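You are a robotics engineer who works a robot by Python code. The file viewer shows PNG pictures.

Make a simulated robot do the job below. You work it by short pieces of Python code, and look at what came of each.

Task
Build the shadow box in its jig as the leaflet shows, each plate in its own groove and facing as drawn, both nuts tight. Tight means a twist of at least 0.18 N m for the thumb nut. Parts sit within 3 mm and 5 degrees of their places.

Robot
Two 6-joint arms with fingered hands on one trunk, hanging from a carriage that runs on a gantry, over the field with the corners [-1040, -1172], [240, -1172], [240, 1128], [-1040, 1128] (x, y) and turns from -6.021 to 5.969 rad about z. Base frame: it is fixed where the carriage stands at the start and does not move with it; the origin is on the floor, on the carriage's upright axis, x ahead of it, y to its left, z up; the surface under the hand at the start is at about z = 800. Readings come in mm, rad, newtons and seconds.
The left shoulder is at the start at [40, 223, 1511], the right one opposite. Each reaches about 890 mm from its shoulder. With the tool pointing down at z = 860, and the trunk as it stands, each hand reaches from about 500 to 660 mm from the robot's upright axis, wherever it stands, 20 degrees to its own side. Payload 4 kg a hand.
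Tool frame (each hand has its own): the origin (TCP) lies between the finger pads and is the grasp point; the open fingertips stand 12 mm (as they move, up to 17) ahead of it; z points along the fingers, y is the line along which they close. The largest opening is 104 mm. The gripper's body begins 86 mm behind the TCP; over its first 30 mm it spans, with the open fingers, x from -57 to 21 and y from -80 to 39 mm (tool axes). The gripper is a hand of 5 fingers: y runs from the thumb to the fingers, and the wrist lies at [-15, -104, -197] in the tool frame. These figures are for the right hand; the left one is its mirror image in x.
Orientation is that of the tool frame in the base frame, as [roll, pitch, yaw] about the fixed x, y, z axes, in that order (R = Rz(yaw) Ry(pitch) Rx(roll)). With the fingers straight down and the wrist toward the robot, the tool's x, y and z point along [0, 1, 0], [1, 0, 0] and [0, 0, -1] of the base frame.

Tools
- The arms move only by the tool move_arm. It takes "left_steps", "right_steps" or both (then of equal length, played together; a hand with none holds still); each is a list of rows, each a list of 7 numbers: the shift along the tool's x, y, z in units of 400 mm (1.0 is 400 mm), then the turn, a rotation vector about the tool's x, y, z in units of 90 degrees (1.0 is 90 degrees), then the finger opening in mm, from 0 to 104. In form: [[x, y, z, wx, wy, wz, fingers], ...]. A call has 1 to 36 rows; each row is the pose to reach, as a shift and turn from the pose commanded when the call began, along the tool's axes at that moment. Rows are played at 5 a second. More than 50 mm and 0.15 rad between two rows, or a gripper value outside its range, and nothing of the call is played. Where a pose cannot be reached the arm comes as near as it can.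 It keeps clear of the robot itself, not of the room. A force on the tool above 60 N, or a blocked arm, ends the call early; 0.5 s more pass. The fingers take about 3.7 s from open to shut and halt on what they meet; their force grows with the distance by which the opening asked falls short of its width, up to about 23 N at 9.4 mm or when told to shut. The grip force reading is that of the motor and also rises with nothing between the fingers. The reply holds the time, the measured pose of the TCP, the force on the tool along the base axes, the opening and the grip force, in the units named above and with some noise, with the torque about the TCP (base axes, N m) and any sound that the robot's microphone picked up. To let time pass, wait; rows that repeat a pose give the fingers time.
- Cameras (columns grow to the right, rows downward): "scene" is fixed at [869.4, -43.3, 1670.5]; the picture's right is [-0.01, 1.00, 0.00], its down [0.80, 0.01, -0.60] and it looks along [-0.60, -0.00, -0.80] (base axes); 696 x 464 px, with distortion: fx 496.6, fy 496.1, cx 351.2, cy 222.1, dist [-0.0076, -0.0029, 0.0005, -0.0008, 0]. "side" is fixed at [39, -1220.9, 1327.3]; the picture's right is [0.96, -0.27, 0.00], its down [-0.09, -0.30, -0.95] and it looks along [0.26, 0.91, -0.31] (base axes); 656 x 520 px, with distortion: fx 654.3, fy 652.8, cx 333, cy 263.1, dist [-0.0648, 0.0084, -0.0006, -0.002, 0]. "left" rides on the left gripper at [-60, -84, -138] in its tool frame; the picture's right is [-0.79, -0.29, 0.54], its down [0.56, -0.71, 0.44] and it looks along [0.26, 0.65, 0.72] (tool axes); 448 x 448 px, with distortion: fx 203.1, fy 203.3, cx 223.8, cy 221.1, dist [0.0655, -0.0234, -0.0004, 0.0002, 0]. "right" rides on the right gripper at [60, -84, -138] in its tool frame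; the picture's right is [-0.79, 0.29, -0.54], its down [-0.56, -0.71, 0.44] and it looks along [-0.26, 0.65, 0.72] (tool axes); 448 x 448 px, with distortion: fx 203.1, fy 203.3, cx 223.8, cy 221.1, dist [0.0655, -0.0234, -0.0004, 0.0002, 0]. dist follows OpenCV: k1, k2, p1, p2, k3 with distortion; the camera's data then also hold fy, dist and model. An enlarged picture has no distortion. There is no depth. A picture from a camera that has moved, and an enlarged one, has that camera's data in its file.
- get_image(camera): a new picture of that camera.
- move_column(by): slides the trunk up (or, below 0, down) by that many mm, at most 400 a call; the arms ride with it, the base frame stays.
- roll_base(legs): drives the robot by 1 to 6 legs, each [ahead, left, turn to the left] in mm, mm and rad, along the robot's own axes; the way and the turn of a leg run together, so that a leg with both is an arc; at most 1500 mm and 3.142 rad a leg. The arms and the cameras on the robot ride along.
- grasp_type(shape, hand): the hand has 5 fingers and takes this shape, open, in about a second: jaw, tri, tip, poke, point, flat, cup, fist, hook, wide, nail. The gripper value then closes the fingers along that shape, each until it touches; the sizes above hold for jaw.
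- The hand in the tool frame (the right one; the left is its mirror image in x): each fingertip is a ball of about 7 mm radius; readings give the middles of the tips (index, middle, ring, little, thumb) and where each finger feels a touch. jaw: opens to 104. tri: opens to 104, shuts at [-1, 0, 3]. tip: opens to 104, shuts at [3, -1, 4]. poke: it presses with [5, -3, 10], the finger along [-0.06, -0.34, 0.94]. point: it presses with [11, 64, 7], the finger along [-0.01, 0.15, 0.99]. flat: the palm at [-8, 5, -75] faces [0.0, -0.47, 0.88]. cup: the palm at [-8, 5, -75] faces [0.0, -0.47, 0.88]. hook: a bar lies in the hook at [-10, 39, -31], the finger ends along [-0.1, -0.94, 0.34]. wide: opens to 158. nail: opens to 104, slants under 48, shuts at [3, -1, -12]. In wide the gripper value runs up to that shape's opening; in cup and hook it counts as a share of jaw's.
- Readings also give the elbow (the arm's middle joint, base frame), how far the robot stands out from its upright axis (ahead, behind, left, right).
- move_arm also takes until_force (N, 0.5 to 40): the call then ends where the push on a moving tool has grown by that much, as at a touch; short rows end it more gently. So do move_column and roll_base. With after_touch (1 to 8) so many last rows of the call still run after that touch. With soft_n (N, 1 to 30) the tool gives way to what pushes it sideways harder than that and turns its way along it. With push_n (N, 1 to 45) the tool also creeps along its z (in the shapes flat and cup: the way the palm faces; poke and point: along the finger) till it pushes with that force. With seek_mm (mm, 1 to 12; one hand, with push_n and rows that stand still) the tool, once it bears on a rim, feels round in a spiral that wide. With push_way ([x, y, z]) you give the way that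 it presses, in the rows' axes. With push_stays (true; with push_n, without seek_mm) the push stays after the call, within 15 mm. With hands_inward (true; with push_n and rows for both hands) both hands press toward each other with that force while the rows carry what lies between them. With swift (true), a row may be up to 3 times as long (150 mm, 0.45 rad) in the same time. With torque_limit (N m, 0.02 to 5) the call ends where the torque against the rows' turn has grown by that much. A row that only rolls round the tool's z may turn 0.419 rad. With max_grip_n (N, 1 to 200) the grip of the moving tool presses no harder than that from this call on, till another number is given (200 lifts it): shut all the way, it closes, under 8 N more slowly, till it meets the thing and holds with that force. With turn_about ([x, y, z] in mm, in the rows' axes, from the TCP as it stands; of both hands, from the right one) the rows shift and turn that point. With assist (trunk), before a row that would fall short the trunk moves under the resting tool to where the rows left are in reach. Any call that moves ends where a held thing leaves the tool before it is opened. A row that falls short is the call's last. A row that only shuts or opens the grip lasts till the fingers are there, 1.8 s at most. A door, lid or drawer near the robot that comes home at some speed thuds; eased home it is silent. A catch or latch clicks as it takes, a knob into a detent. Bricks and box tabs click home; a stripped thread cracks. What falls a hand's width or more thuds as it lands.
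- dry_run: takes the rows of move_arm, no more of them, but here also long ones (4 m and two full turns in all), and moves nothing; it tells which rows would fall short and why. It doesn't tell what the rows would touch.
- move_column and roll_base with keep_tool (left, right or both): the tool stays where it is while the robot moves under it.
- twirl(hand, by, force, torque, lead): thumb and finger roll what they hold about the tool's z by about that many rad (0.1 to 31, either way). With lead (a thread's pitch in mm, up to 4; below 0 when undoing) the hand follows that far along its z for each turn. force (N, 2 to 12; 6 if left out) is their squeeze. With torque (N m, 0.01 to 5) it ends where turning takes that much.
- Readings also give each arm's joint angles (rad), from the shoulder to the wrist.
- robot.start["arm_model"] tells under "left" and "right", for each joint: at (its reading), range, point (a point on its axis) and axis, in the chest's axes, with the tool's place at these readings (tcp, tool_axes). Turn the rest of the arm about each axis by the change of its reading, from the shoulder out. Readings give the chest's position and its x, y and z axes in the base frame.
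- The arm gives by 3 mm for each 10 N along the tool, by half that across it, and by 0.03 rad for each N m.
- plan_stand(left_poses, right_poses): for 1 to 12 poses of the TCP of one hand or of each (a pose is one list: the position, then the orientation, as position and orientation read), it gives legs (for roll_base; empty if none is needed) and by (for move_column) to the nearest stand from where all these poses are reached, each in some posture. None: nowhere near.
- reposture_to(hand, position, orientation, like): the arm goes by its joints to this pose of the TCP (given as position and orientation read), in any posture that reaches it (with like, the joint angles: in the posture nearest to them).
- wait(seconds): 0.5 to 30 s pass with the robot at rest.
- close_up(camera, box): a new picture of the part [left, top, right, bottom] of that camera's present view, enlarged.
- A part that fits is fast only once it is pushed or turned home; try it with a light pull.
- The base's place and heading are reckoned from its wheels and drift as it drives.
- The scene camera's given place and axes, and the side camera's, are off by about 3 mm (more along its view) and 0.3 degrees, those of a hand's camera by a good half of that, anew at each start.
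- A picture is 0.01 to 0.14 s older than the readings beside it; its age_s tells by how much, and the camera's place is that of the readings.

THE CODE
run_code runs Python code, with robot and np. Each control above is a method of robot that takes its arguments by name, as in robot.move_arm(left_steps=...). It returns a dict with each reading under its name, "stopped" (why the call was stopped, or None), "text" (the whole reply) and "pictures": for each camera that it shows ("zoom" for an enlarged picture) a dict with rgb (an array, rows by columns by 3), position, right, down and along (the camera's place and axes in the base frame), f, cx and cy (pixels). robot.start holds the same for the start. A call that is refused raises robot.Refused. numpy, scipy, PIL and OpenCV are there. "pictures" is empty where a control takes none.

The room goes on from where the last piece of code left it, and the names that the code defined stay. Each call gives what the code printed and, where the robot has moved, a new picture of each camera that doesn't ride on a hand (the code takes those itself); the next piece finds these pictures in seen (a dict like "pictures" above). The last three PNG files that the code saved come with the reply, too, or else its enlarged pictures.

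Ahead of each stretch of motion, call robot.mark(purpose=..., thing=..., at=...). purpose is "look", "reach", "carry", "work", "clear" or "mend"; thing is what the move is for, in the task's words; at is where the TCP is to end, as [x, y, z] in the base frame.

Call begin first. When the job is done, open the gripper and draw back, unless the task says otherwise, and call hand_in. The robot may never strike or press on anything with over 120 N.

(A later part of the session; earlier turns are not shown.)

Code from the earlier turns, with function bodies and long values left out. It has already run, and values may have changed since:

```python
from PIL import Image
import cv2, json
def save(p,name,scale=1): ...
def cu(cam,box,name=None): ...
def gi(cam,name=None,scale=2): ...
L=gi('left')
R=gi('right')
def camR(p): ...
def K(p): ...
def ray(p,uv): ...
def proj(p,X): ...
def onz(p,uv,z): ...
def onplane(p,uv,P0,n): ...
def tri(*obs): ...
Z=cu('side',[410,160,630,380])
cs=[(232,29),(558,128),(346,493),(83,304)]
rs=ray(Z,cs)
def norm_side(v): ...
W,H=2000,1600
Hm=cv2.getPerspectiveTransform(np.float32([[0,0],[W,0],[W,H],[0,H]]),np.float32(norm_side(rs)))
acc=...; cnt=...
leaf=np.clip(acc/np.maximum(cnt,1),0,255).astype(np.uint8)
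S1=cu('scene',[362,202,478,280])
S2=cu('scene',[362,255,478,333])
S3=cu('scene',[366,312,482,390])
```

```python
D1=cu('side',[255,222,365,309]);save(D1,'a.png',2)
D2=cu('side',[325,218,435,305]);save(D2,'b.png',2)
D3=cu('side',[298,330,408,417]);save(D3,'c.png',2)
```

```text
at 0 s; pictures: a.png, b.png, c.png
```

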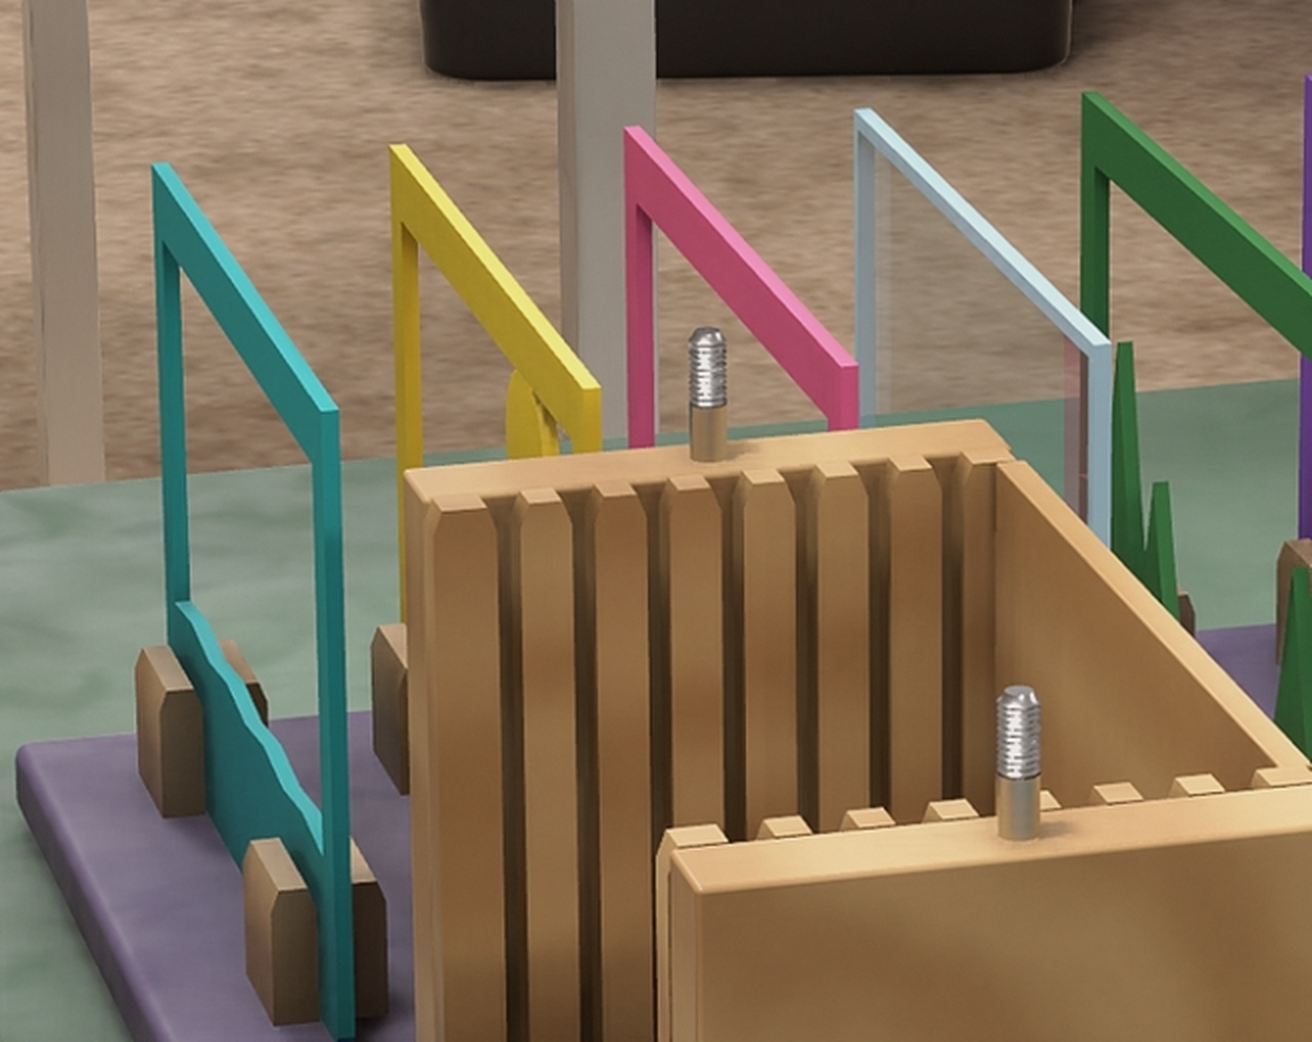

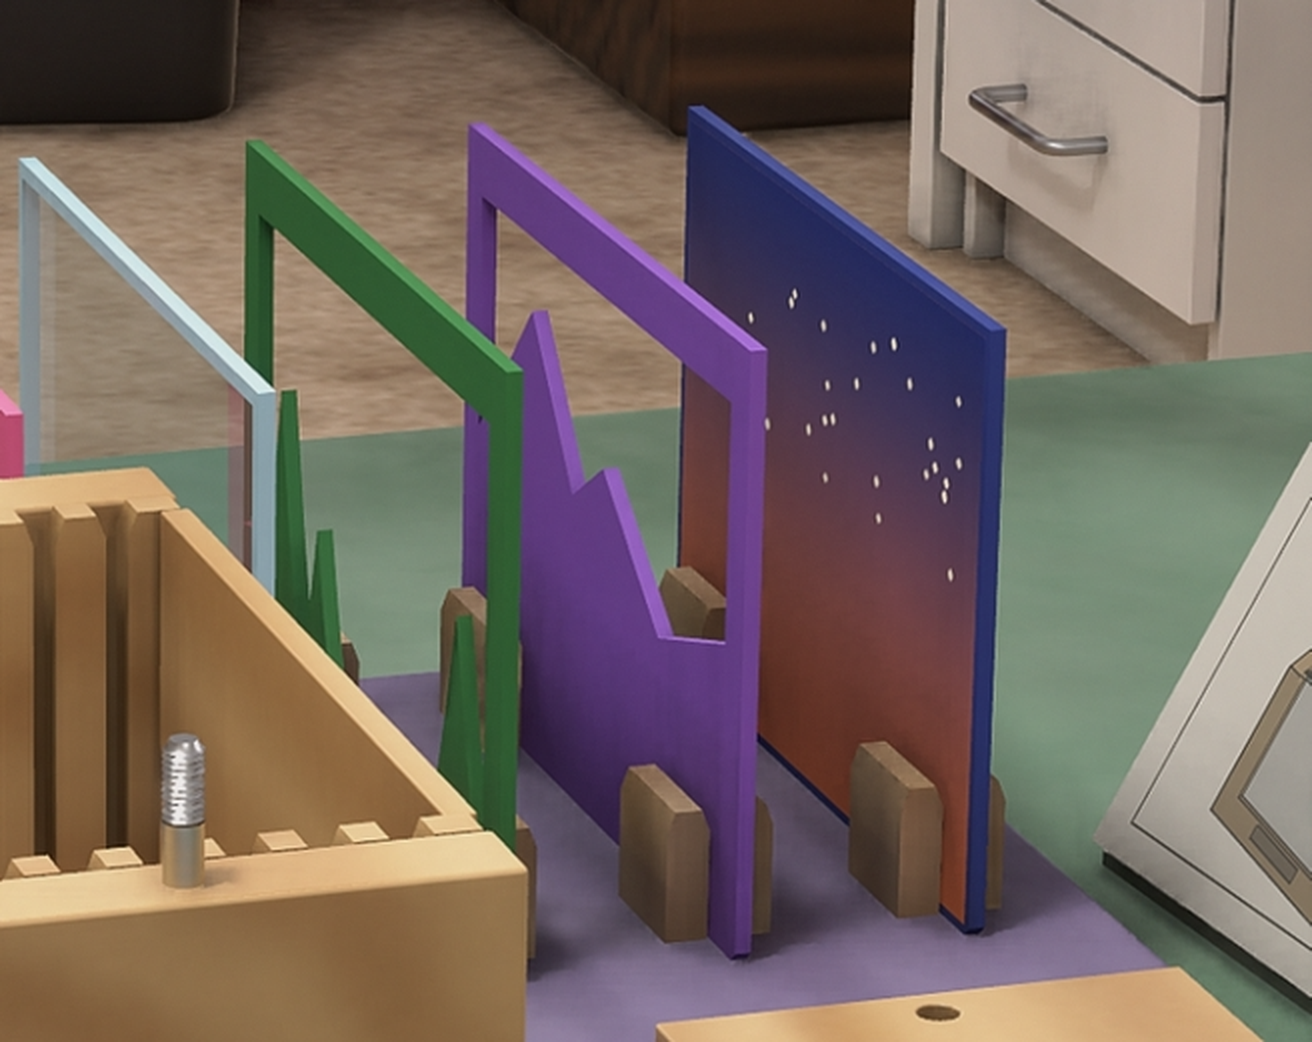

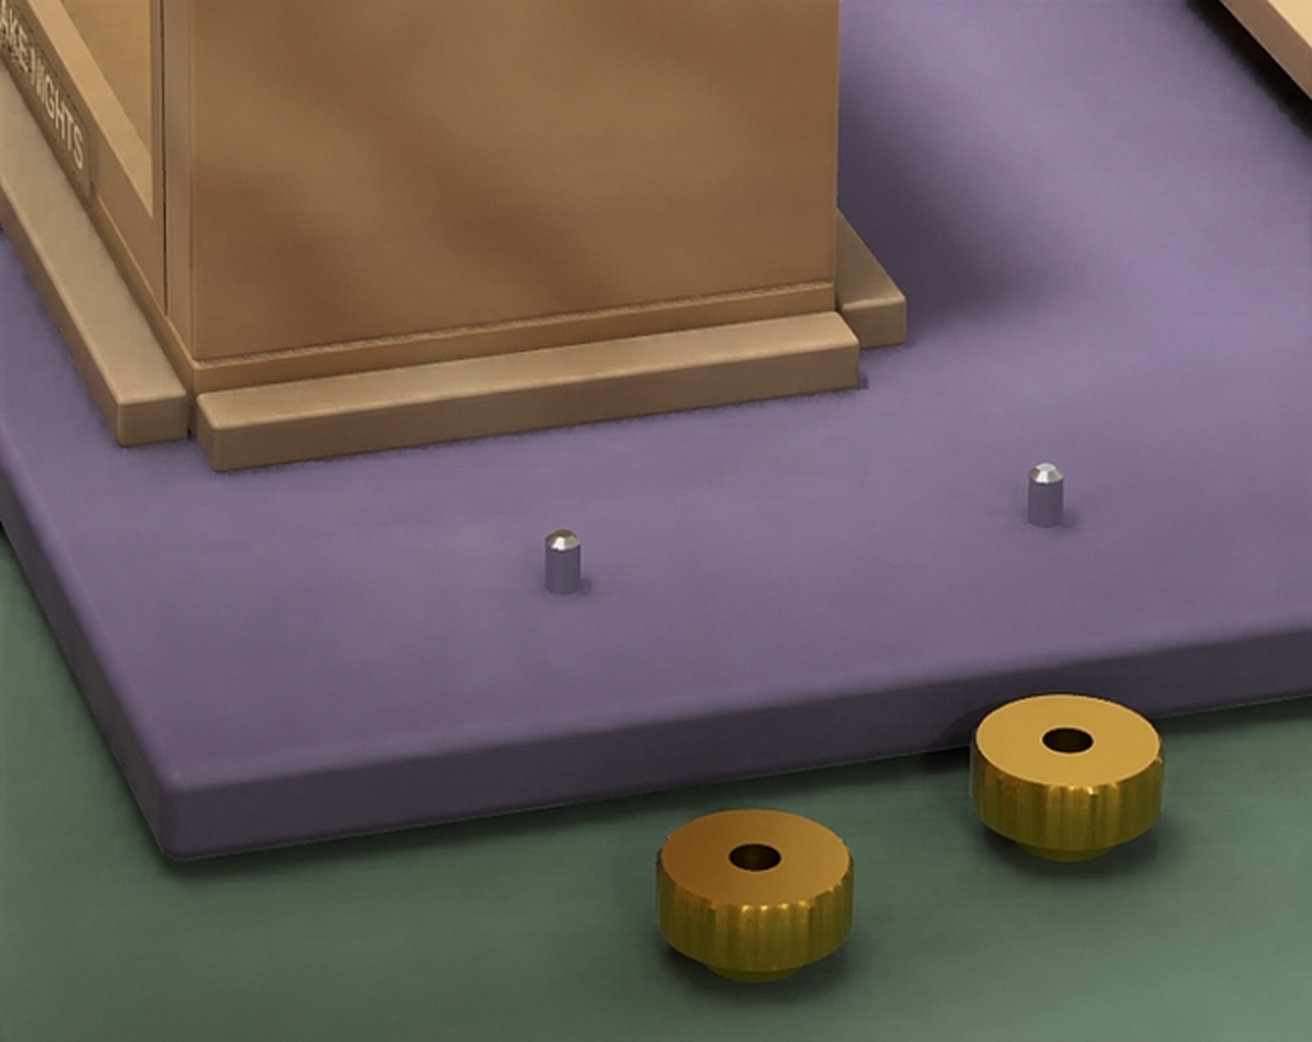

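```python
S4=cu('scene',[224,195,340,273]);save(S4,'a.png',2)
S5=cu('scene',[220,308,340,388]);save(S5,'b.png',2)
S6=cu('scene',[160,235,276,313]);save(S6,'c.png',2)
D4=cu('side',[370,280,480,367]);save(D4,'d.png',2)
save(S4,'a.png',2);save(S5,'b.png',2);save(S6,'c.png',2)
```

```text
at 0 s; pictures: a.png, b.png, c.png
```

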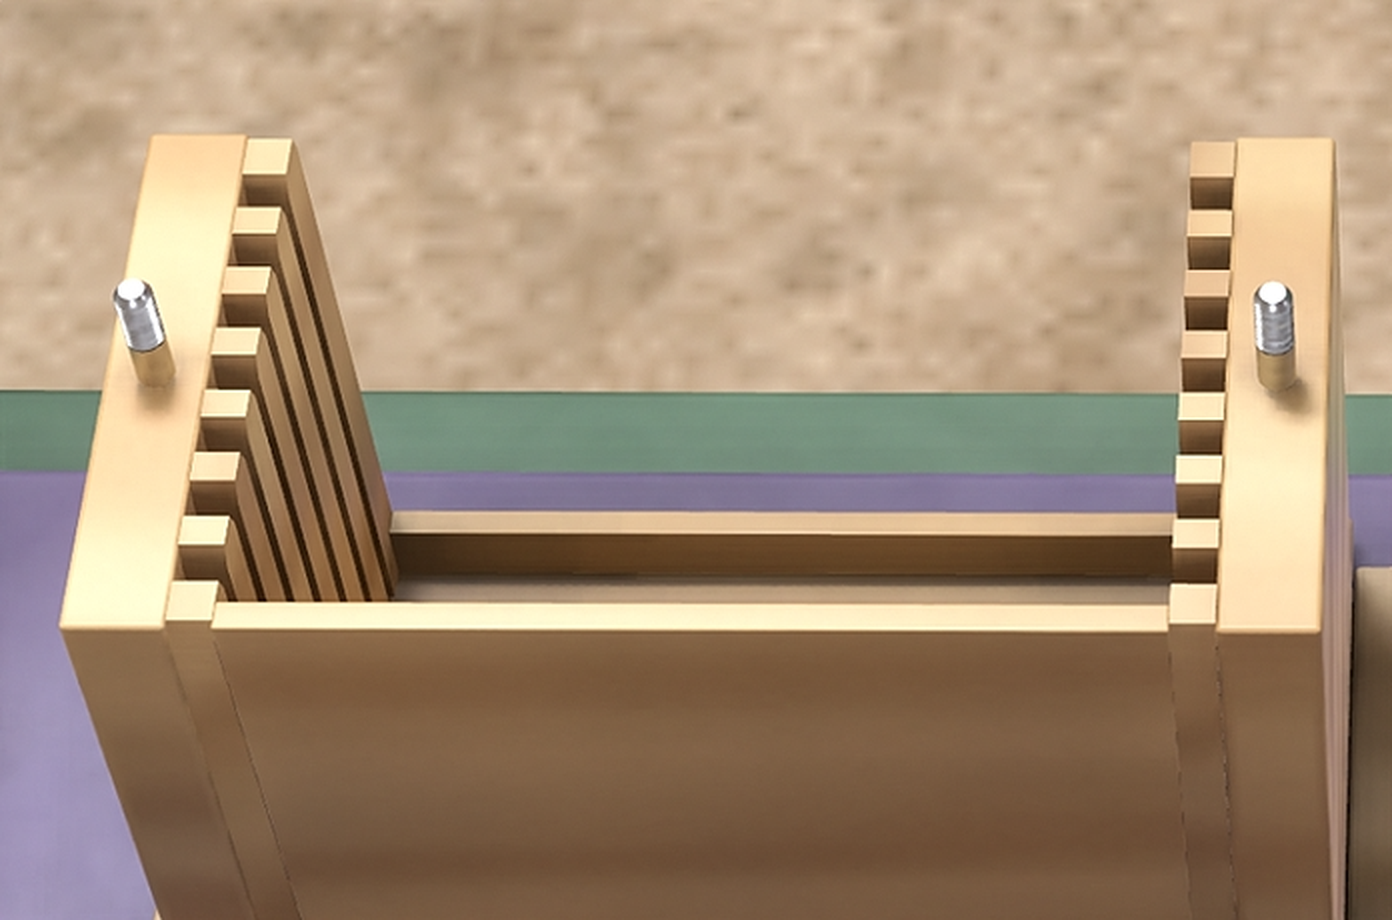

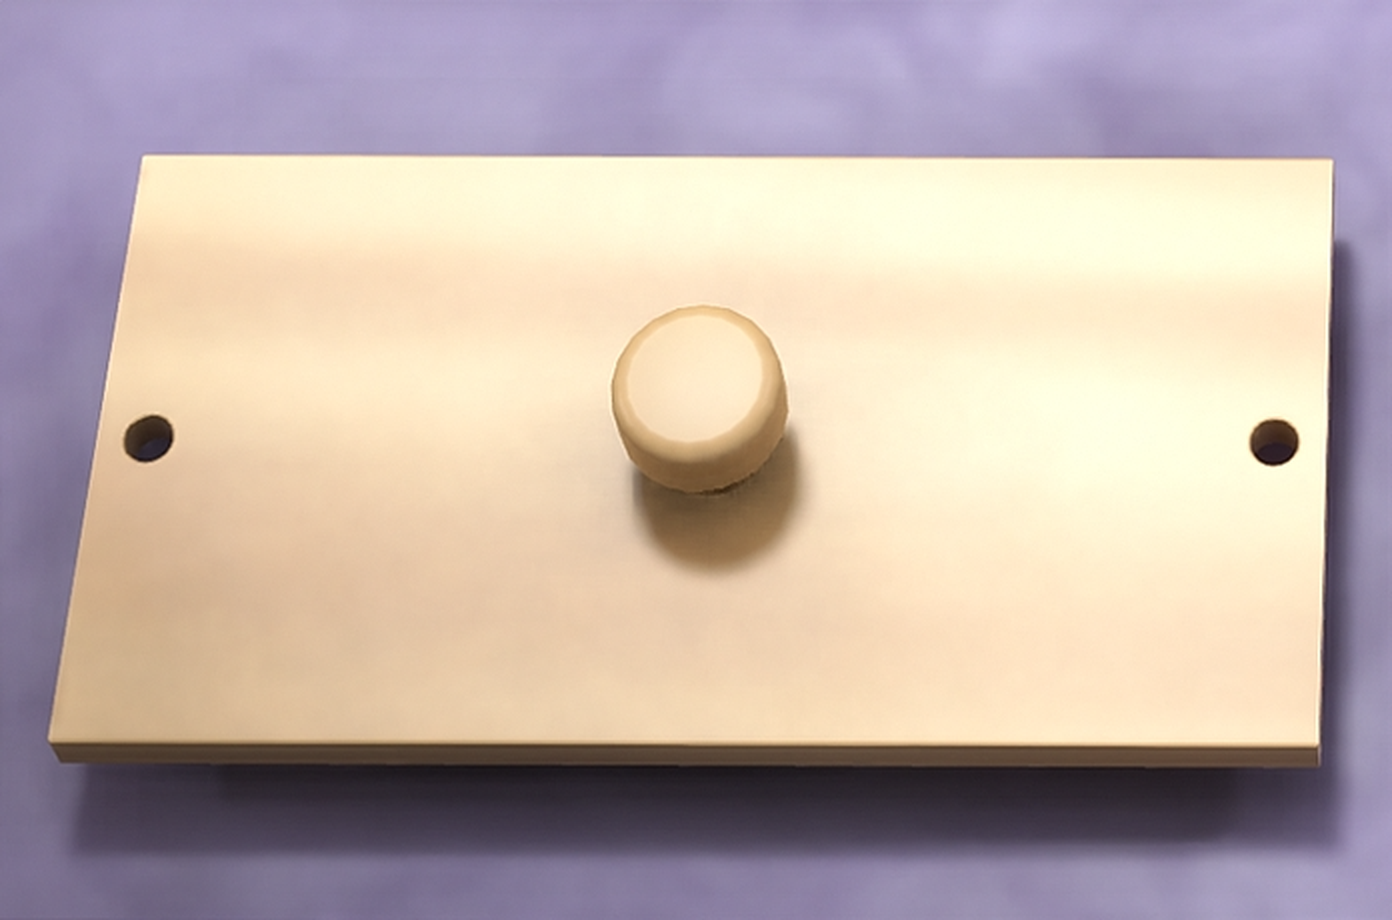

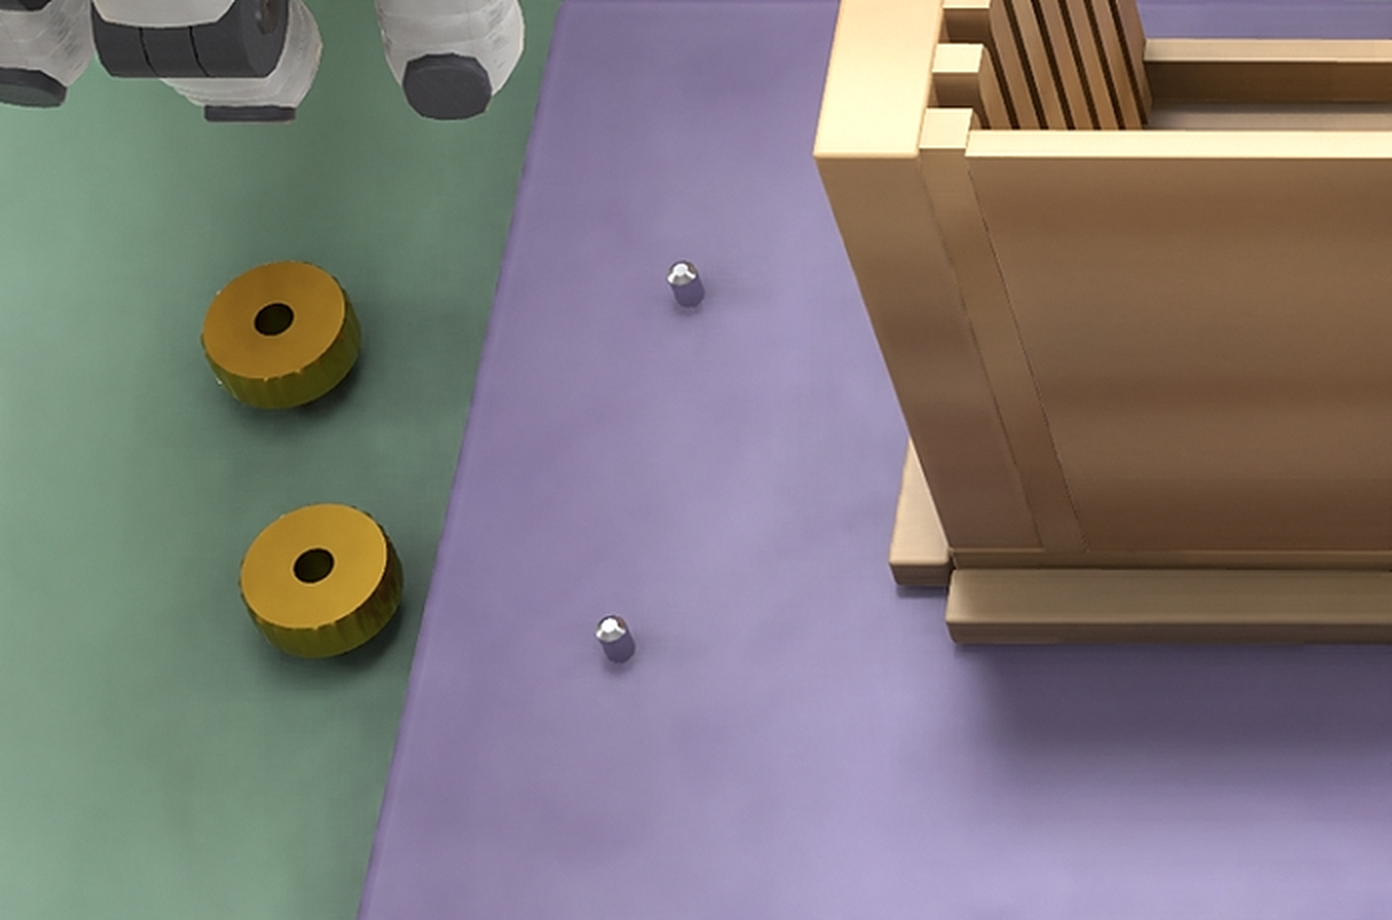

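```python
save(D4,'a.png',2)
R1=cu('right',[0,268,180,448]);save(R1,'b.png',3)
L1=cu('left',[290,210,448,448]);save(L1,'c.png',3)
```

```text
at 0 s; pictures: a.png, b.png, c.png
```

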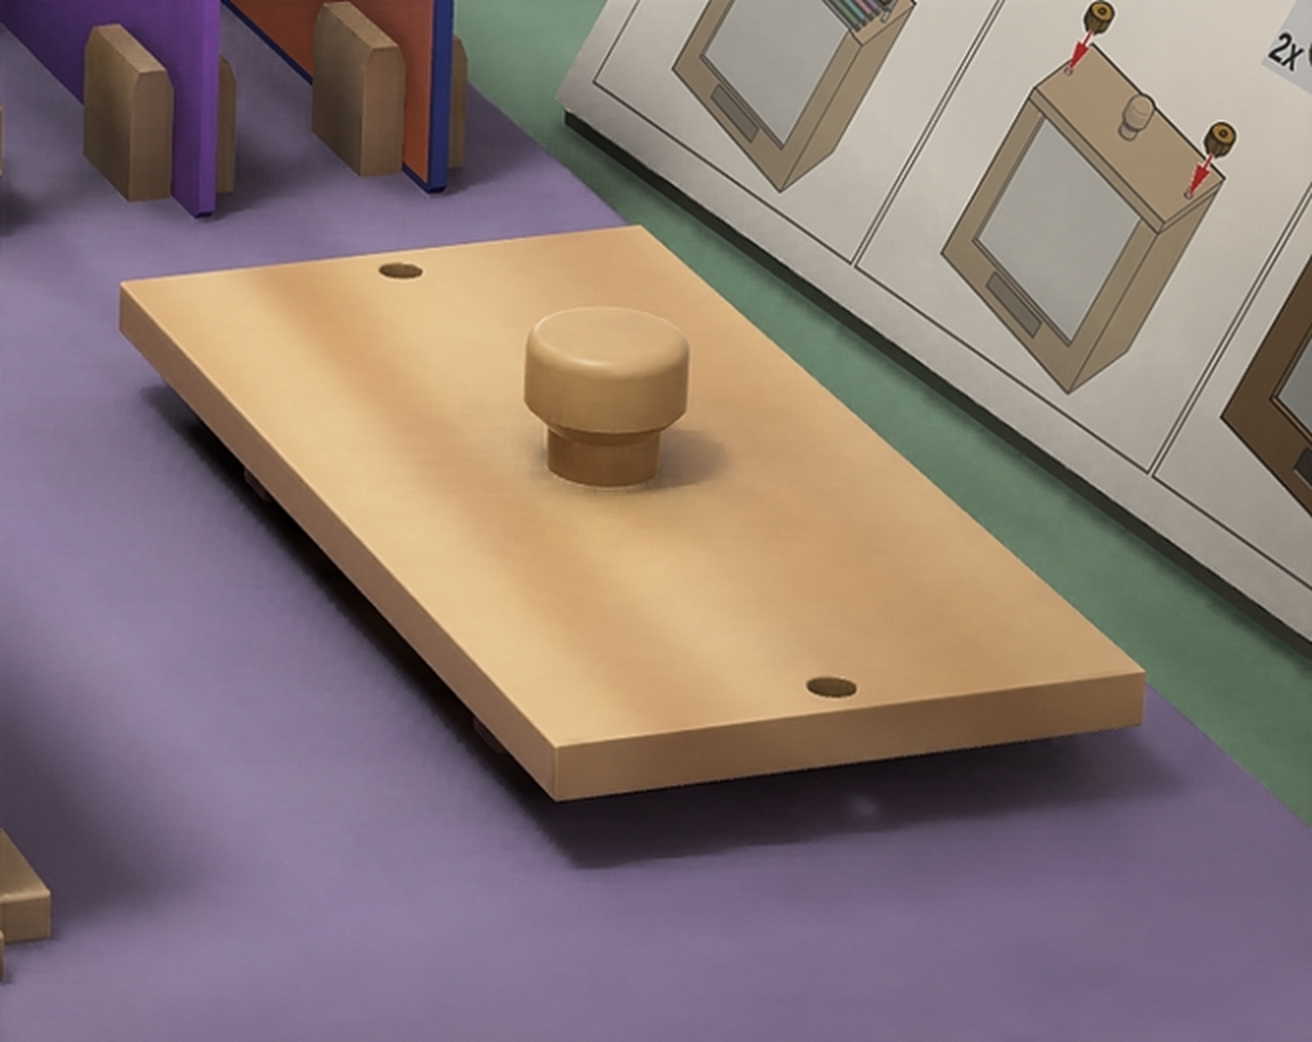

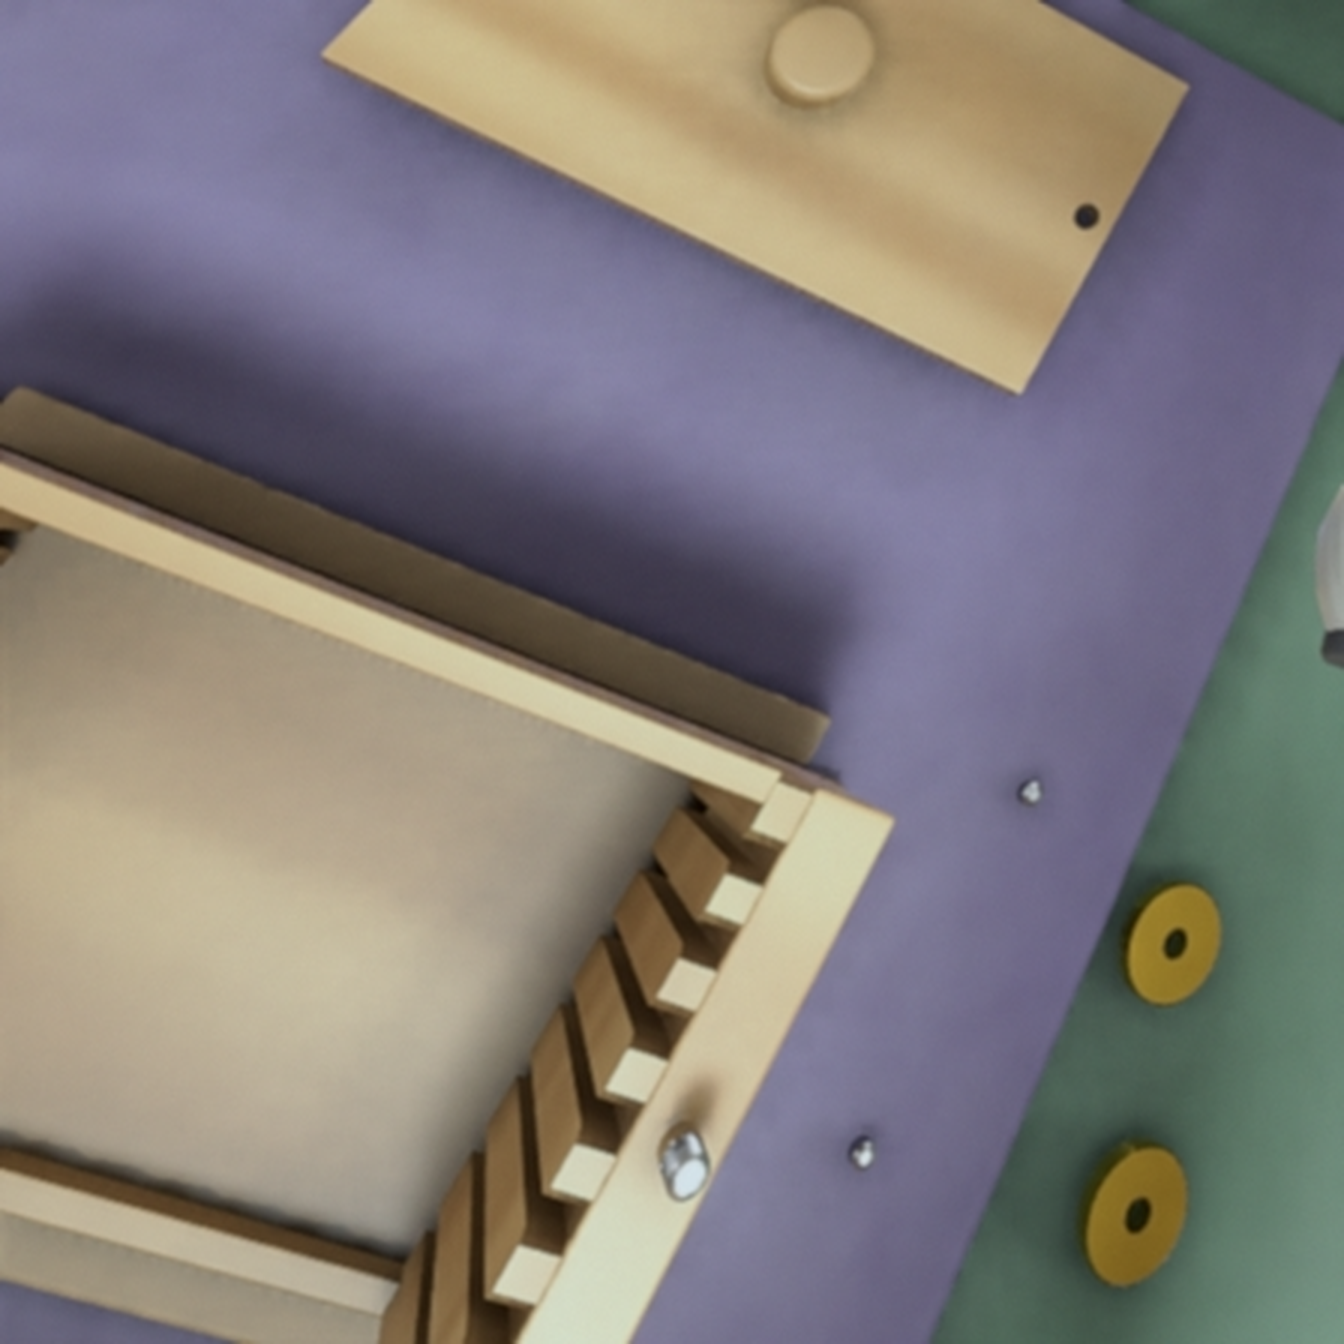

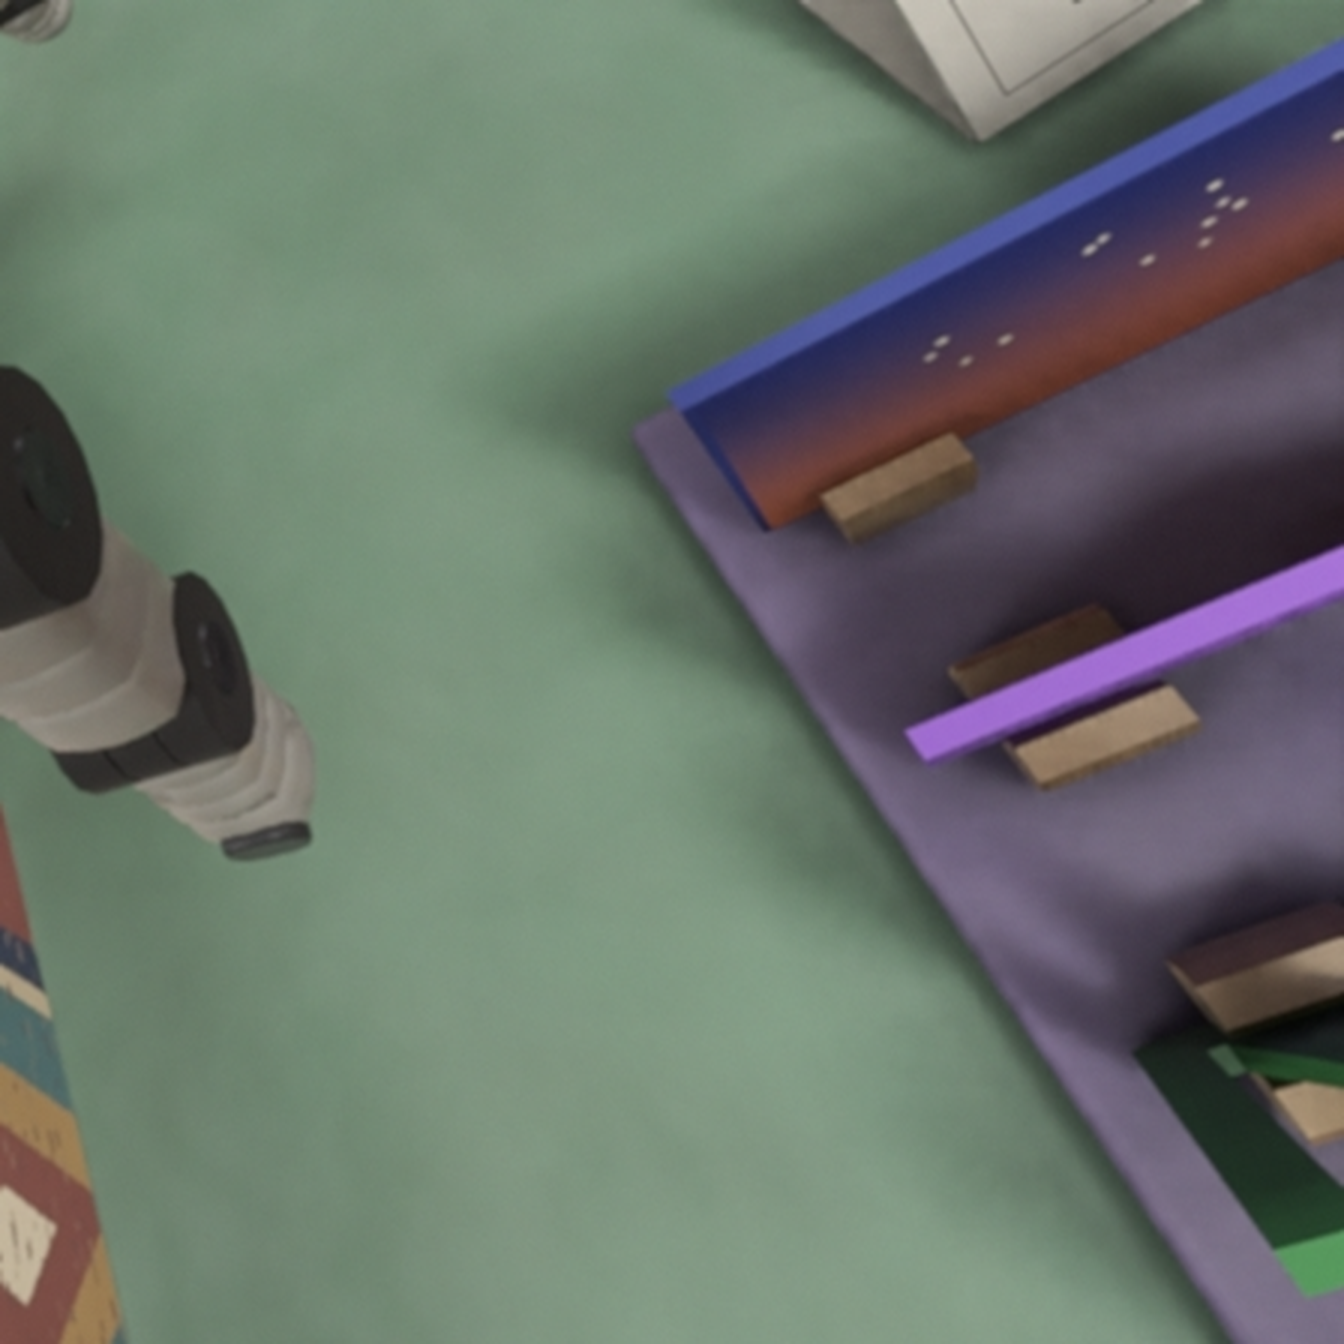

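```python
from scipy.spatial.transform import Rotation as Rot
from scipy.optimize import least_squares
def px(U,s=2): return (np.array(U,float)+.5)/s-.5
O={}
def ob(n,cam,p,U,s=2): O.setdefault(n,[]).append((cam,p,px(U,s)))
for n,p,a,b in [('teal',S1,(158,120),(1122,123)),('yellow',S1,(164.5,343.5),(1159.5,346.5)),('pink',S1,(173,582),(1197,585)),('glass',S2,(180,210),(1238,214)),('green',S2,(190,480),(1280,484)),('purple',S2,(198.5,768),(1327,772)),('blue',S3,(161,404),(1327,409))]:
    ob(n+'-','scene',p,a);ob(n+'+','scene',p,b)
for n,p,b,a in [('teal',D1,(160,166),(330,409)),('yellow',D1,(398,147),(591,388)),('pink',D1,(632,129),(849,366)),('glass',D1,(862,111),(1101,346)),('green',D2,(254,142),(513,373)),('purple',D2,(477,125),(758,351)),('blue',D2,(696,108),(997,330))]:
    ob(n+'-','side',p,a);ob(n+'+','side',p,b)
for n,a,p,b in [('boxF-',(151,135),D1,(697,893)),('boxB-',(61,628),D2,(526,868)),('boxF+',(1334,139),D1,(405,469)),('boxB+',(1319,631),D1,(983,419)),('stud-',(131,289),D1,(1018,690)),('stud+',(1273,292),D1,(707,331))]:
    ob(n,'scene',S4,a);ob(n,'side',p,b)
for n,a,b in [('pin1',(682,270),(562,533)),('pin2',(611,625),(1046,467)),('nut1',(273.5,319),(755,857)),('nut2',(313.5,565),(1067,740))]:
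    ob(n,'scene',S6,a);ob(n,'side',D3,b)
for n,a,b in [('lidF-',(142,155),(555,747)),('lidF+',(1333,160),(121,283)),('lidB+',(1319,745),(640,225)),('lidB-',(49,741),(1144,671)),('lidH-',(148.5,438),(832,687)),('lidH+',(1274,442),(401,270))]:
    ob(n,'scene',S5,a);ob(n,'side',D4,b)
for n,a in [('lidF-',(1020,394)),('lidF+',(322,54)),('lidB-',(1189,89)),('lidH-',(1086,216)),('boxB-',(893,821)),('stud-',(688,1180)),('pin1',(864,1156)),('pin2',(1032,794)),('nut1',(1137,1215)),('nut2',(1175,943))]:
    ob(n,'right',R1,a,3)
for n,a in [('blue+',(675,402)),('purple+',(916,747)),('green+',(1292,1273))]: ob(n,'left',L1,a,3)
X0={}
for n,o in O.items():
    X,res=tri(*[(p,uv) for c,p,uv in o if c in('scene','side')]);X0[n]=X
    print(n,X,res)
cams=['scene','side','left','right']
def corr(p,d):
    q=dict(p);Rm=Rot.from_rotvec(d[3:]).as_matrix()
    q['position']=np.array(p['position'])+d[:3]
    for k in('right','down','along'): q[k]=Rm@np.array(p[k])
    return q
names=list(O)
groups=[[n for n in names if n[:-1] in('teal','yellow','pink','glass','green','purple','blue')],[n for n in names if n.startswith('box')],[n for n in names if n.startswith('lid')],['stud-','stud+'],['nut1','nut2'],['pin1','pin2']]
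def f(x):
    C={c:x[6*i:6*i+6] for i,c in enumerate(cams)};P=dict(zip(names,x[24:].reshape(-1,3)));r=[]
    for n in names:
        for c,p,uv in O[n]:
            q=corr(p,C[c]);dd=np.linalg.norm(P[n]-q['position'])
            r+=list((proj(q,P[n])-uv)*dd/p['f']/0.2)
    for c in cams:
        s=1 if c in('scene','side') else .6
        r+=list(C[c][:3]/(2.5*s))+list(C[c][3:]/(0.004*s))
    for g in groups:
        z=np.array([P[n][2] for n in g]);r+=list((z-z.mean())/0.05)
    return np.array(r)
sol=least_squares(f,np.r_[np.zeros(24),np.concatenate([X0[n] for n in names])],x_scale='jac')
CC={c:sol.x[6*i:6*i+6] for i,c in enumerate(cams)};P=dict(zip(names,sol.x[24:].reshape(-1,3)))
print(sol.cost,len(sol.fun))
for c in cams: print(c,CC[c][:3],np.degrees(CC[c][3:]))
for n in names: print(n,P[n])
```

```text
teal- [280.31  -1.59 928.69] [3.98 3.98]
teal+ [279.68 154.57 927.95] [3.69 3.69]
yellow- [325.1   -1.47 928.62] [3.96 3.96]
yellow+ [324.72 155.   928.17] [3.62 3.62]
pink- [370.24  -1.12 928.69] [3.95 3.95]
pink+ [369.77 155.15 928.25] [3.68 3.68]
glass- [415.09  -1.03 928.55] [4. 4.]
glass+ [414.85 155.47 928.33] [3.78 3.78]
green- [460.21  -0.6  928.63] [4.03 4.03]
green+ [460.06 155.47 928.59] [3.78 3.78]
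purple- [505.45  -0.49 929.  ] [4.04 4.04]
purple+ [505.16 155.79 928.68] [3.74 3.74]
blue- [550.47  -0.24 929.2 ] [4.13 4.13]
blue+ [550.26 156.1  928.79] [3.82 3.82]
boxF- [ 278.12 -263.85  941.05] [3.98 3.98]
boxB- [ 373.86 -262.92  941.61] [4.14 4.14]
boxF+ [277.93 -74.1  941.36] [3.94 3.94]
boxB+ [373.11 -73.8  941.5 ] [4.03 4.03]
stud- [ 325.84 -255.74  962.89] [4.04 4.04]
stud+ [325.25 -81.72 962.61] [3.81 3.81]
pin1 [ 316.86 -318.34  821.93] [4.37 4.37]
pin2 [ 387.01 -317.99  822.14] [4.29 4.29]
nut1 [ 321.17 -390.59  812.14] [4.38 4.38]
nut2 [ 370.16 -373.29  812.25] [4.42 4.42]
lidF- [ 463.96 -262.83  835.18] [4.41 4.41]
lidF+ [463.56 -72.68 834.86] [4.18 4.18]
lidB+ [559.06 -72.13 835.35] [4.3 4.3]
lidB- [ 559.79 -261.96  835.5 ] [4.38 4.38]
lidH- [ 511.93 -254.52  835.37] [4.23 4.23]
lidH+ [511.36 -80.51 835.26] [4.17 4.17]
21.70165085271144 200
scene [-1.57  1.04 -0.05] [-0.02  0.21 -0.14]
side [ 0.77 -1.67  0.57] [-0.    0.06 -0.12]
left [-0.22 -1.05  0.06] [-0.03  0.01  0.04]
right [ 0.51  1.28 -0.25] [-0.07  0.01 -0.04]
teal- [280.56  -0.74 930.39]
teal+ [280.5  154.86 930.36]
yellow- [325.31  -0.86 930.38]
yellow+ [325.43 155.15 930.36]
pink- [370.38  -0.72 930.38]
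pink+ [370.4  155.11 930.36]
glass- [415.19  -0.88 930.36]
glass+ [415.39 155.24 930.36]
green- [460.2   -0.66 930.36]
green+ [460.48 155.09 930.37]
purple- [505.3   -0.7  930.37]
purple+ [505.44 155.37 930.37]
blue- [550.2   -0.63 930.38]
blue+ [550.45 155.28 930.37]
boxF- [ 277.73 -262.8   943.03]
boxB- [ 373.13 -262.52  943.05]
boxF+ [278.04 -73.12 943.07]
boxB+ [373.08 -73.28 943.06]
stud- [ 325.36 -254.92  964.46]
stud+ [325.43 -80.93 964.46]
pin1 [ 315.6  -317.95  823.4 ]
pin2 [ 385.63 -317.83  823.4 ]
nut1 [ 319.51 -390.36  813.56]
nut2 [ 368.7  -373.25  813.56]
lidF- [ 462.7  -262.95  836.34]
lidF+ [462.93 -72.86 836.34]
lidB+ [558.2  -72.68 836.35]
lidB- [ 558.04 -262.97  836.34]
lidH- [ 510.7  -254.77  836.35]
lidH+ [510.56 -80.84 836.35]
at 0 s; pictures: none, as the robot has not moved
```

```python
def C_(p,cam): return corr(p,CC[cam])
s4=C_(S4,'scene');d1=C_(D1,'side');d2=C_(D2,'side');s3=C_(S3,'scene');s1=C_(S1,'scene');s2=C_(S2,'scene')
T=[(142,176),(210,236),(270,296),(331,358),(393,420),(455,483),(519,548),(584,623)]
e=np.array([[onz(s4,px((1200,v)),943.05)[0] for v in t] for t in T]);print(e); print('grooves',(e[1:,0]+e[:-1,1])/2, e[1:,0]-e[:-1,1])
print('inner',onz(s4,px((246,136)),943.05),onz(s4,px((164,628)),943.05),onz(s4,px((1237,139)),943.05),onz(s4,px((1217,630)),943.05))
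print('teeth',onz(s4,px((292,139)),943.05),onz(s4,px((1191,142)),943.05))
print('groove w',[onplane(d1,px(u),[0,-96,0],np.array([0,1,0])) for u in [(501,700),(524,700),(574,700),(597,700),(648,700),(671,700)]])
print('thick',onz(s3,px((700,395.5)),930.37),onz(s3,px((700,417)),930.37))
print('bottom',onplane(s3,px((600,728)),[551.9,0,0],np.array([1,0,0])),onplane(s3,px((128,720)),[551.9,0,0],np.array([1,0,0])),onplane(s3,px((140,727)),[551.9,0,0],np.array([1,0,0])))
d4=C_(D4,'side');d3=C_(D3,'side')
n=np.array([0.3,1,0])
print('knob',[onplane(d4,px(u),[510.5,-167.85,0],np.array([0.45,1,0])) for u in [(608,333),(525,350),(690,350),(525,398),(603,463),(547,460),(659,460)]])
print('nut',[onplane(d3,px(u),P['nut1'],np.array([0.34,1,0])) for u in [(755,857),(656,868),(855,868),(657,918),(755,955),(703,960)]])
print('lid th',onplane(d4,px((555,801)),P['lidF-'],np.array([0,1,0])))
print('stud',[onplane(d1,px(u),P['stud-'],np.array([0.3,1,0])) for u in [(996,772),(1041,772),(1018,832)]])
print('floor',onplane(d3,px((195,365)),P['boxF-'],np.array([0,1,0])))
print('teal',[onplane(s1,px(u),[282,0,0],np.array([1,0,0])) for u in [(990,428),(892,420),(790,428),(692,420),(590,428),(300,420)]])
print('pink',[onplane(s1,px(u),[372,0,0],np.array([1,0,0])) for u in [(214,820),(353,799),(490,812),(893,833)]])
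AM=robot.start['arm_model']
def fk(h,q):
    m=AM[h];Rm=np.eye(3);t=np.zeros(3);pts=[]
    for i in range(7):
        a=np.array(m['axis'][i]);p=np.array(m['point'][i]);pts.append(Rm@p+t)
        if not a.any(): continue
        Ri=Rot.from_rotvec(a/np.linalg.norm(a)*(q[i]-m['at'][i])).as_matrix()
        t=t+Rm@(p-Ri@p);Rm=Rm@Ri
    return Rm@np.array(m['tcp'])+t,Rm@np.array(m['tool_axes']).T,pts
idx=[0,1,3,4,5,6]
def ik(h,pos,Rt,q0,chest):
    rg=np.array(AM[h]['range'])[idx]
    def g(x):
        q=np.zeros(7);q[idx]=x;p,Rm,_=fk(h,q)
        return np.r_[(p+chest-pos),200*Rot.from_matrix(Rm@Rt.T).as_rotvec()]
    s=least_squares(g,np.clip(np.array(q0)[idx],rg[:,0]+1e-3,rg[:,1]-1e-3),bounds=(rg[:,0],rg[:,1]))
    q=np.zeros(7);q[idx]=s.x
    return q,np.linalg.norm(s.fun),np.min(np.minimum(s.x-rg[:,0],rg[:,1]-s.x))
RD=np.array([[0,1,0],[1,0,0],[0,0,-1.]]).T
tg=[(550,77,928),(550,77,1070),(280,77,928),(280,77,1070),(361,-168,1070),(289,-168,1070),(289,-168,950),(510,-168,855),(325,-255,970),(325,-81,970),(319,-390,812),(369,-373,812)]
for h,ch in [('left',(-170,-250,1510)),('left',(-170,-350,1510)),('right',(-170,-250,1510)),('right',(-170,0,1510))]:
    print(h,ch)
    for t in tg:
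        q,e_,mg=ik(h,np.array(t),RD,AM[h]['at'],np.array(ch));print('  ',t,q,round(e_,1),round(mg,2))
```

```text
[[278.73 285.69]
 [292.6  297.83]
 [304.63 309.78]
 [316.67 321.94]
 [328.71 333.9 ]
 [340.56 345.85]
 [352.6  357.99]
 [364.63 371.75]]
grooves [289.15 301.23 313.23 325.32 337.23 349.23 361.31] [6.9  6.79 6.88 6.77 6.67 6.75 6.64]
inner [ 278.03 -247.43  943.05] [ 373.21 -246.92  943.05] [278.09 -88.71 943.05] [373.02 -88.66 943.05]
teeth [ 278.62 -239.98  943.05] [278.73 -96.05 943.05]
groove w [array([287.81, -96.  , 911.49]), array([291.5 , -96.  , 911.12]), array([299.55, -96.  , 910.32]), array([303.26, -96.  , 909.95]), array([311.52, -96.  , 909.13]), array([315.25, -96.  , 908.76])]
thick [548.86  71.61 930.37] [551.9   71.35 930.37]
bottom [551.9   69.86 815.43] [551.9   -0.79 818.03] [551.9    1.12 815.16]
knob [array([ 510.56, -167.88,  859.19]), array([ 498.71, -162.54,  855.5 ]), array([ 522.44, -173.22,  857.05]), array([ 499.  , -162.67,  847.23]), array([ 510.68, -167.93,  836.75]), array([ 502.55, -164.27,  836.72]), array([ 518.74, -171.56,  837.82])]
nut [array([ 319.62, -390.4 ,  813.55]), array([ 307.61, -386.32,  811.57]), array([ 331.77, -394.53,  812.33]), array([ 307.8 , -386.38,  804.27]), array([ 319.8 , -390.46,  799.23]), array([ 313.46, -388.31,  798.29])]
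lid th [ 462.99 -262.95  827.46]
stud [array([ 322.57, -254.08,  952.45]), array([ 328.51, -255.86,  952.48]), array([ 325.5 , -254.96,  943.62])]
floor [ 278.02 -262.8   827.15]
teal [array([282.  , 145.9 , 847.16]), array([282.  , 128.66, 849.46]), array([282.  , 111.37, 846.99]), array([282.  ,  94.19, 849.28]), array([282.  ,  76.84, 846.82]), array([282.  ,  26.6 , 848.95])]
pink [array([372.  ,   8.37, 864.08]), array([372.  ,  30.37, 870.6 ]), array([372.  ,  52.63, 866.78]), array([372.  , 118.24, 860.72])]
left (-170, -250, 1510)
   (550, 77, 928) [ 0.87  0.07  0.    0.21  0.15 -0.36 -0.15] 38.1 0.17
   (550, 77, 1070) [ 0.82  0.1   0.    0.75  0.12 -0.93 -0.09] 0.0 0.5
   (280, 77, 928) [-0.1   0.16  0.    1.62  0.15 -0.88  0.01] 0.0 0.56
   (280, 77, 1070) [-0.08  0.25  0.    2.05  0.19 -1.31  0.12] 0.0 0.47
   (361, -168, 1070) [ 0.23 -0.4   0.    1.63 -0.27 -1.26 -0.05] 36.3 0.0
   (289, -168, 1070) [ 0.04 -0.4   0.    1.89 -0.15 -1.34 -0.15] 56.6 0.0
   (289, -168, 950) [-0.03 -0.4   0.    1.54 -0.29 -0.88 -0.04] 28.0 0.0
   (510, -168, 855) [ 0.73 -0.19  0.    0.03 -1.34 -0.17  1.35] 56.4 0.0
   (325, -255, 970) [ 0.17 -0.4   0.    1.33 -0.14 -0.93 -0.05] 74.9 0.0
   (325, -81, 970) [ 0.03 -0.28  0.    1.59 -0.28 -0.98 -0.01] 0.0 0.12
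   (319, -390, 812) [ 0.49 -0.4   0.    0.38  2.27  0.35 -2.35] 39.2 0.0
   (369, -373, 812) [ 0.57 -0.4   0.    0.33  2.14  0.38 -2.2 ] 48.3 0.0
left (-170, -350, 1510)
   (550, 77, 928) [ 0.87  0.21  0.    0.25  0.41 -0.39 -0.42] 56.4 0.21
   (550, 77, 1070) [ 1.08  0.25  0.    0.25  0.34 -0.72 -0.37] 0.7 0.21
   (280, 77, 928) [-0.08  0.41  0.    1.52  0.43 -0.8  -0.03] 0.0 0.81
   (280, 77, 1070) [-0.16  0.66  0.    1.95  0.5  -1.09  0.26] 0.0 0.56
   (361, -168, 1070) [ 0.18 -0.28  0.    1.75 -0.26 -1.28 -0.05] 0.0 0.12
   (289, -168, 1070) [-0.02 -0.36  0.    1.98 -0.29 -1.3  -0.15] 0.0 0.04
   (289, -168, 950) [-0.07 -0.26  0.    1.65 -0.24 -0.93 -0.02] 0.0 0.15
   (510, -168, 855) [ 0.75 -0.11  0.    0.08 -0.7  -0.16  0.7 ] 46.2 0.05
   (325, -255, 970) [ 0.06 -0.4   0.    1.5  -0.36 -0.93  0.  ] 15.6 0.0
   (325, -81, 970) [ 0.03 -0.    0.    1.64 -0.   -1.02 -0.  ] 0.0 0.4
   (319, -390, 812) [ 0.49 -0.36  0.    0.03 -1.92 -0.37  1.89] 0.7 0.0
   (369, -373, 812) [ 0.55 -0.31  0.    0.03 -1.86 -0.3   1.84] 21.2 0.0
right (-170, -250, 1510)
   (550, 77, 928) [ 0.88 -0.4   0.    0.03 -2.86  0.11 -3.  ] 213.1 0.0
   (550, 77, 1070) [ 1.07 -0.4   0.    0.03 -2.86  0.32 -3.  ] 172.5 0.0
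   (280, 77, 928) [ 0.7  -0.4   0.    0.03 -2.86  0.28 -3.  ] 176.2 0.0
   (280, 77, 1070) [ 0.93 -0.4   0.    0.11 -2.86  0.76 -3.  ] 207.0 0.0
   (361, -168, 1070) [ 0.3  -0.22  0.    1.41 -2.86  1.18 -3.  ] 121.6 0.0
   (289, -168, 1070) [ 0.09 -0.23  0.    1.68 -2.86  1.28 -3.  ] 130.2 0.0
   (289, -168, 950) [ 0.08 -0.22  0.    1.3  -2.86  0.86 -3.  ] 128.0 0.0
   (510, -168, 855) [ 0.78 -0.21  0.    0.03 -2.86  0.08 -3.  ] 129.1 0.0
   (325, -255, 970) [ 0.09 -0.09  0.    1.46 -2.86  0.98 -3.  ] 99.0 0.0
   (325, -81, 970) [ 0.81 -0.36  0.    0.03 -2.86  0.38 -3.  ] 128.1 0.0
   (319, -390, 812) [ 0.12  0.06  0.    0.97 -2.86  0.47 -3.  ] 75.5 0.0
   (369, -373, 812) [ 0.31  0.03  0.    0.69 -2.86  0.37 -3.  ] 81.4 0.0
right (-170, 0, 1510)
   (550, 77, 928) [ 0.89 -0.2   0.    0.03 -2.86  0.18 -3.  ] 116.8 0.0
   (550, 77, 1070) [ 1.1  -0.21  0.    0.03 -2.86  0.47 -3.  ] 88.2 0.0
   (280, 77, 928) [ 0.06 -0.22  0.    1.25 -2.86  0.79 -3.  ] 126.8 0.0
   (280, 77, 1070) [ 0.06 -0.23  0.    1.73 -2.86  1.29 -3.  ] 129.4 0.0
   (361, -168, 1070) [ 0.16  0.19  0.    1.77 -2.86  1.28 -3.  ] 35.1 0.0
   (289, -168, 1070) [-0.02  0.23  0.    2.   -2.86  1.31 -3.  ] 25.5 0.0
   (289, -168, 950) [-0.09  0.18  0.    1.67 -2.86  0.94 -3.  ] 44.0 0.0
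   (510, -168, 855) [ 0.68  0.06  0.    0.26 -2.86  0.25 -3.  ] 93.6 0.0
   (325, -255, 970) [ 0.    0.32  0.    1.63 -2.86  0.97 -3.  ] 22.8 0.0
   (325, -81, 970) [ 0.04  0.03  0.    1.57 -2.86  1.   -3.  ] 73.8 0.0
   (319, -390, 812) [ 0.09  0.37  0.    0.97 -2.86  0.41 -3.  ] 61.4 0.0
   (369, -373, 812) [ 0.23  0.32  0.    0.81 -2.86  0.38 -3.  ] 71.6 0.0
at 0 s; pictures: none, as the robot has not moved
```

```python
import itertools
q0=[0.2,0.1,0,1.4,0,-1,0]
out=[]
for ch in itertools.product([-60,-100,-140],[120,160,200,240],[1420,1450,1480,1510]):
    Q=[];E=[];M=[]
    for t in tg:
        q,e_,mg=ik('right',np.array(t),RD,q0,np.array(ch));Q.append(q);E.append(e_);M.append(mg)
    Q=np.array(Q)
    if max(E)<0.5: out.append((ch,round(min(M),2),round(Q[:,3].min(),2),round(np.abs(Q[:,5]).min(),2)))
for o in out: print(o)
print(robot.plan_stand(right_poses=[list(map(float,t))+[np.pi,0,np.pi/2] for t in tg])['text'])
# leaflet corners
Zs=C_(Z,'side')
print(onz(Zs,(346,493),803),onz(Zs,(83,304),803))
Rr=C_(R,'right')
print(tri((Zs,(232,29)),(Rr,px((1060-896,102)))))
```

```text
legs: None
by: None
[ 635.27 -351.75  803.  ] [603.08  66.38 803.  ]
(array([ 749.79,   78.7 , 1063.67]), array([1.22, 1.22]))
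at 0 s; pictures: scene, side
```

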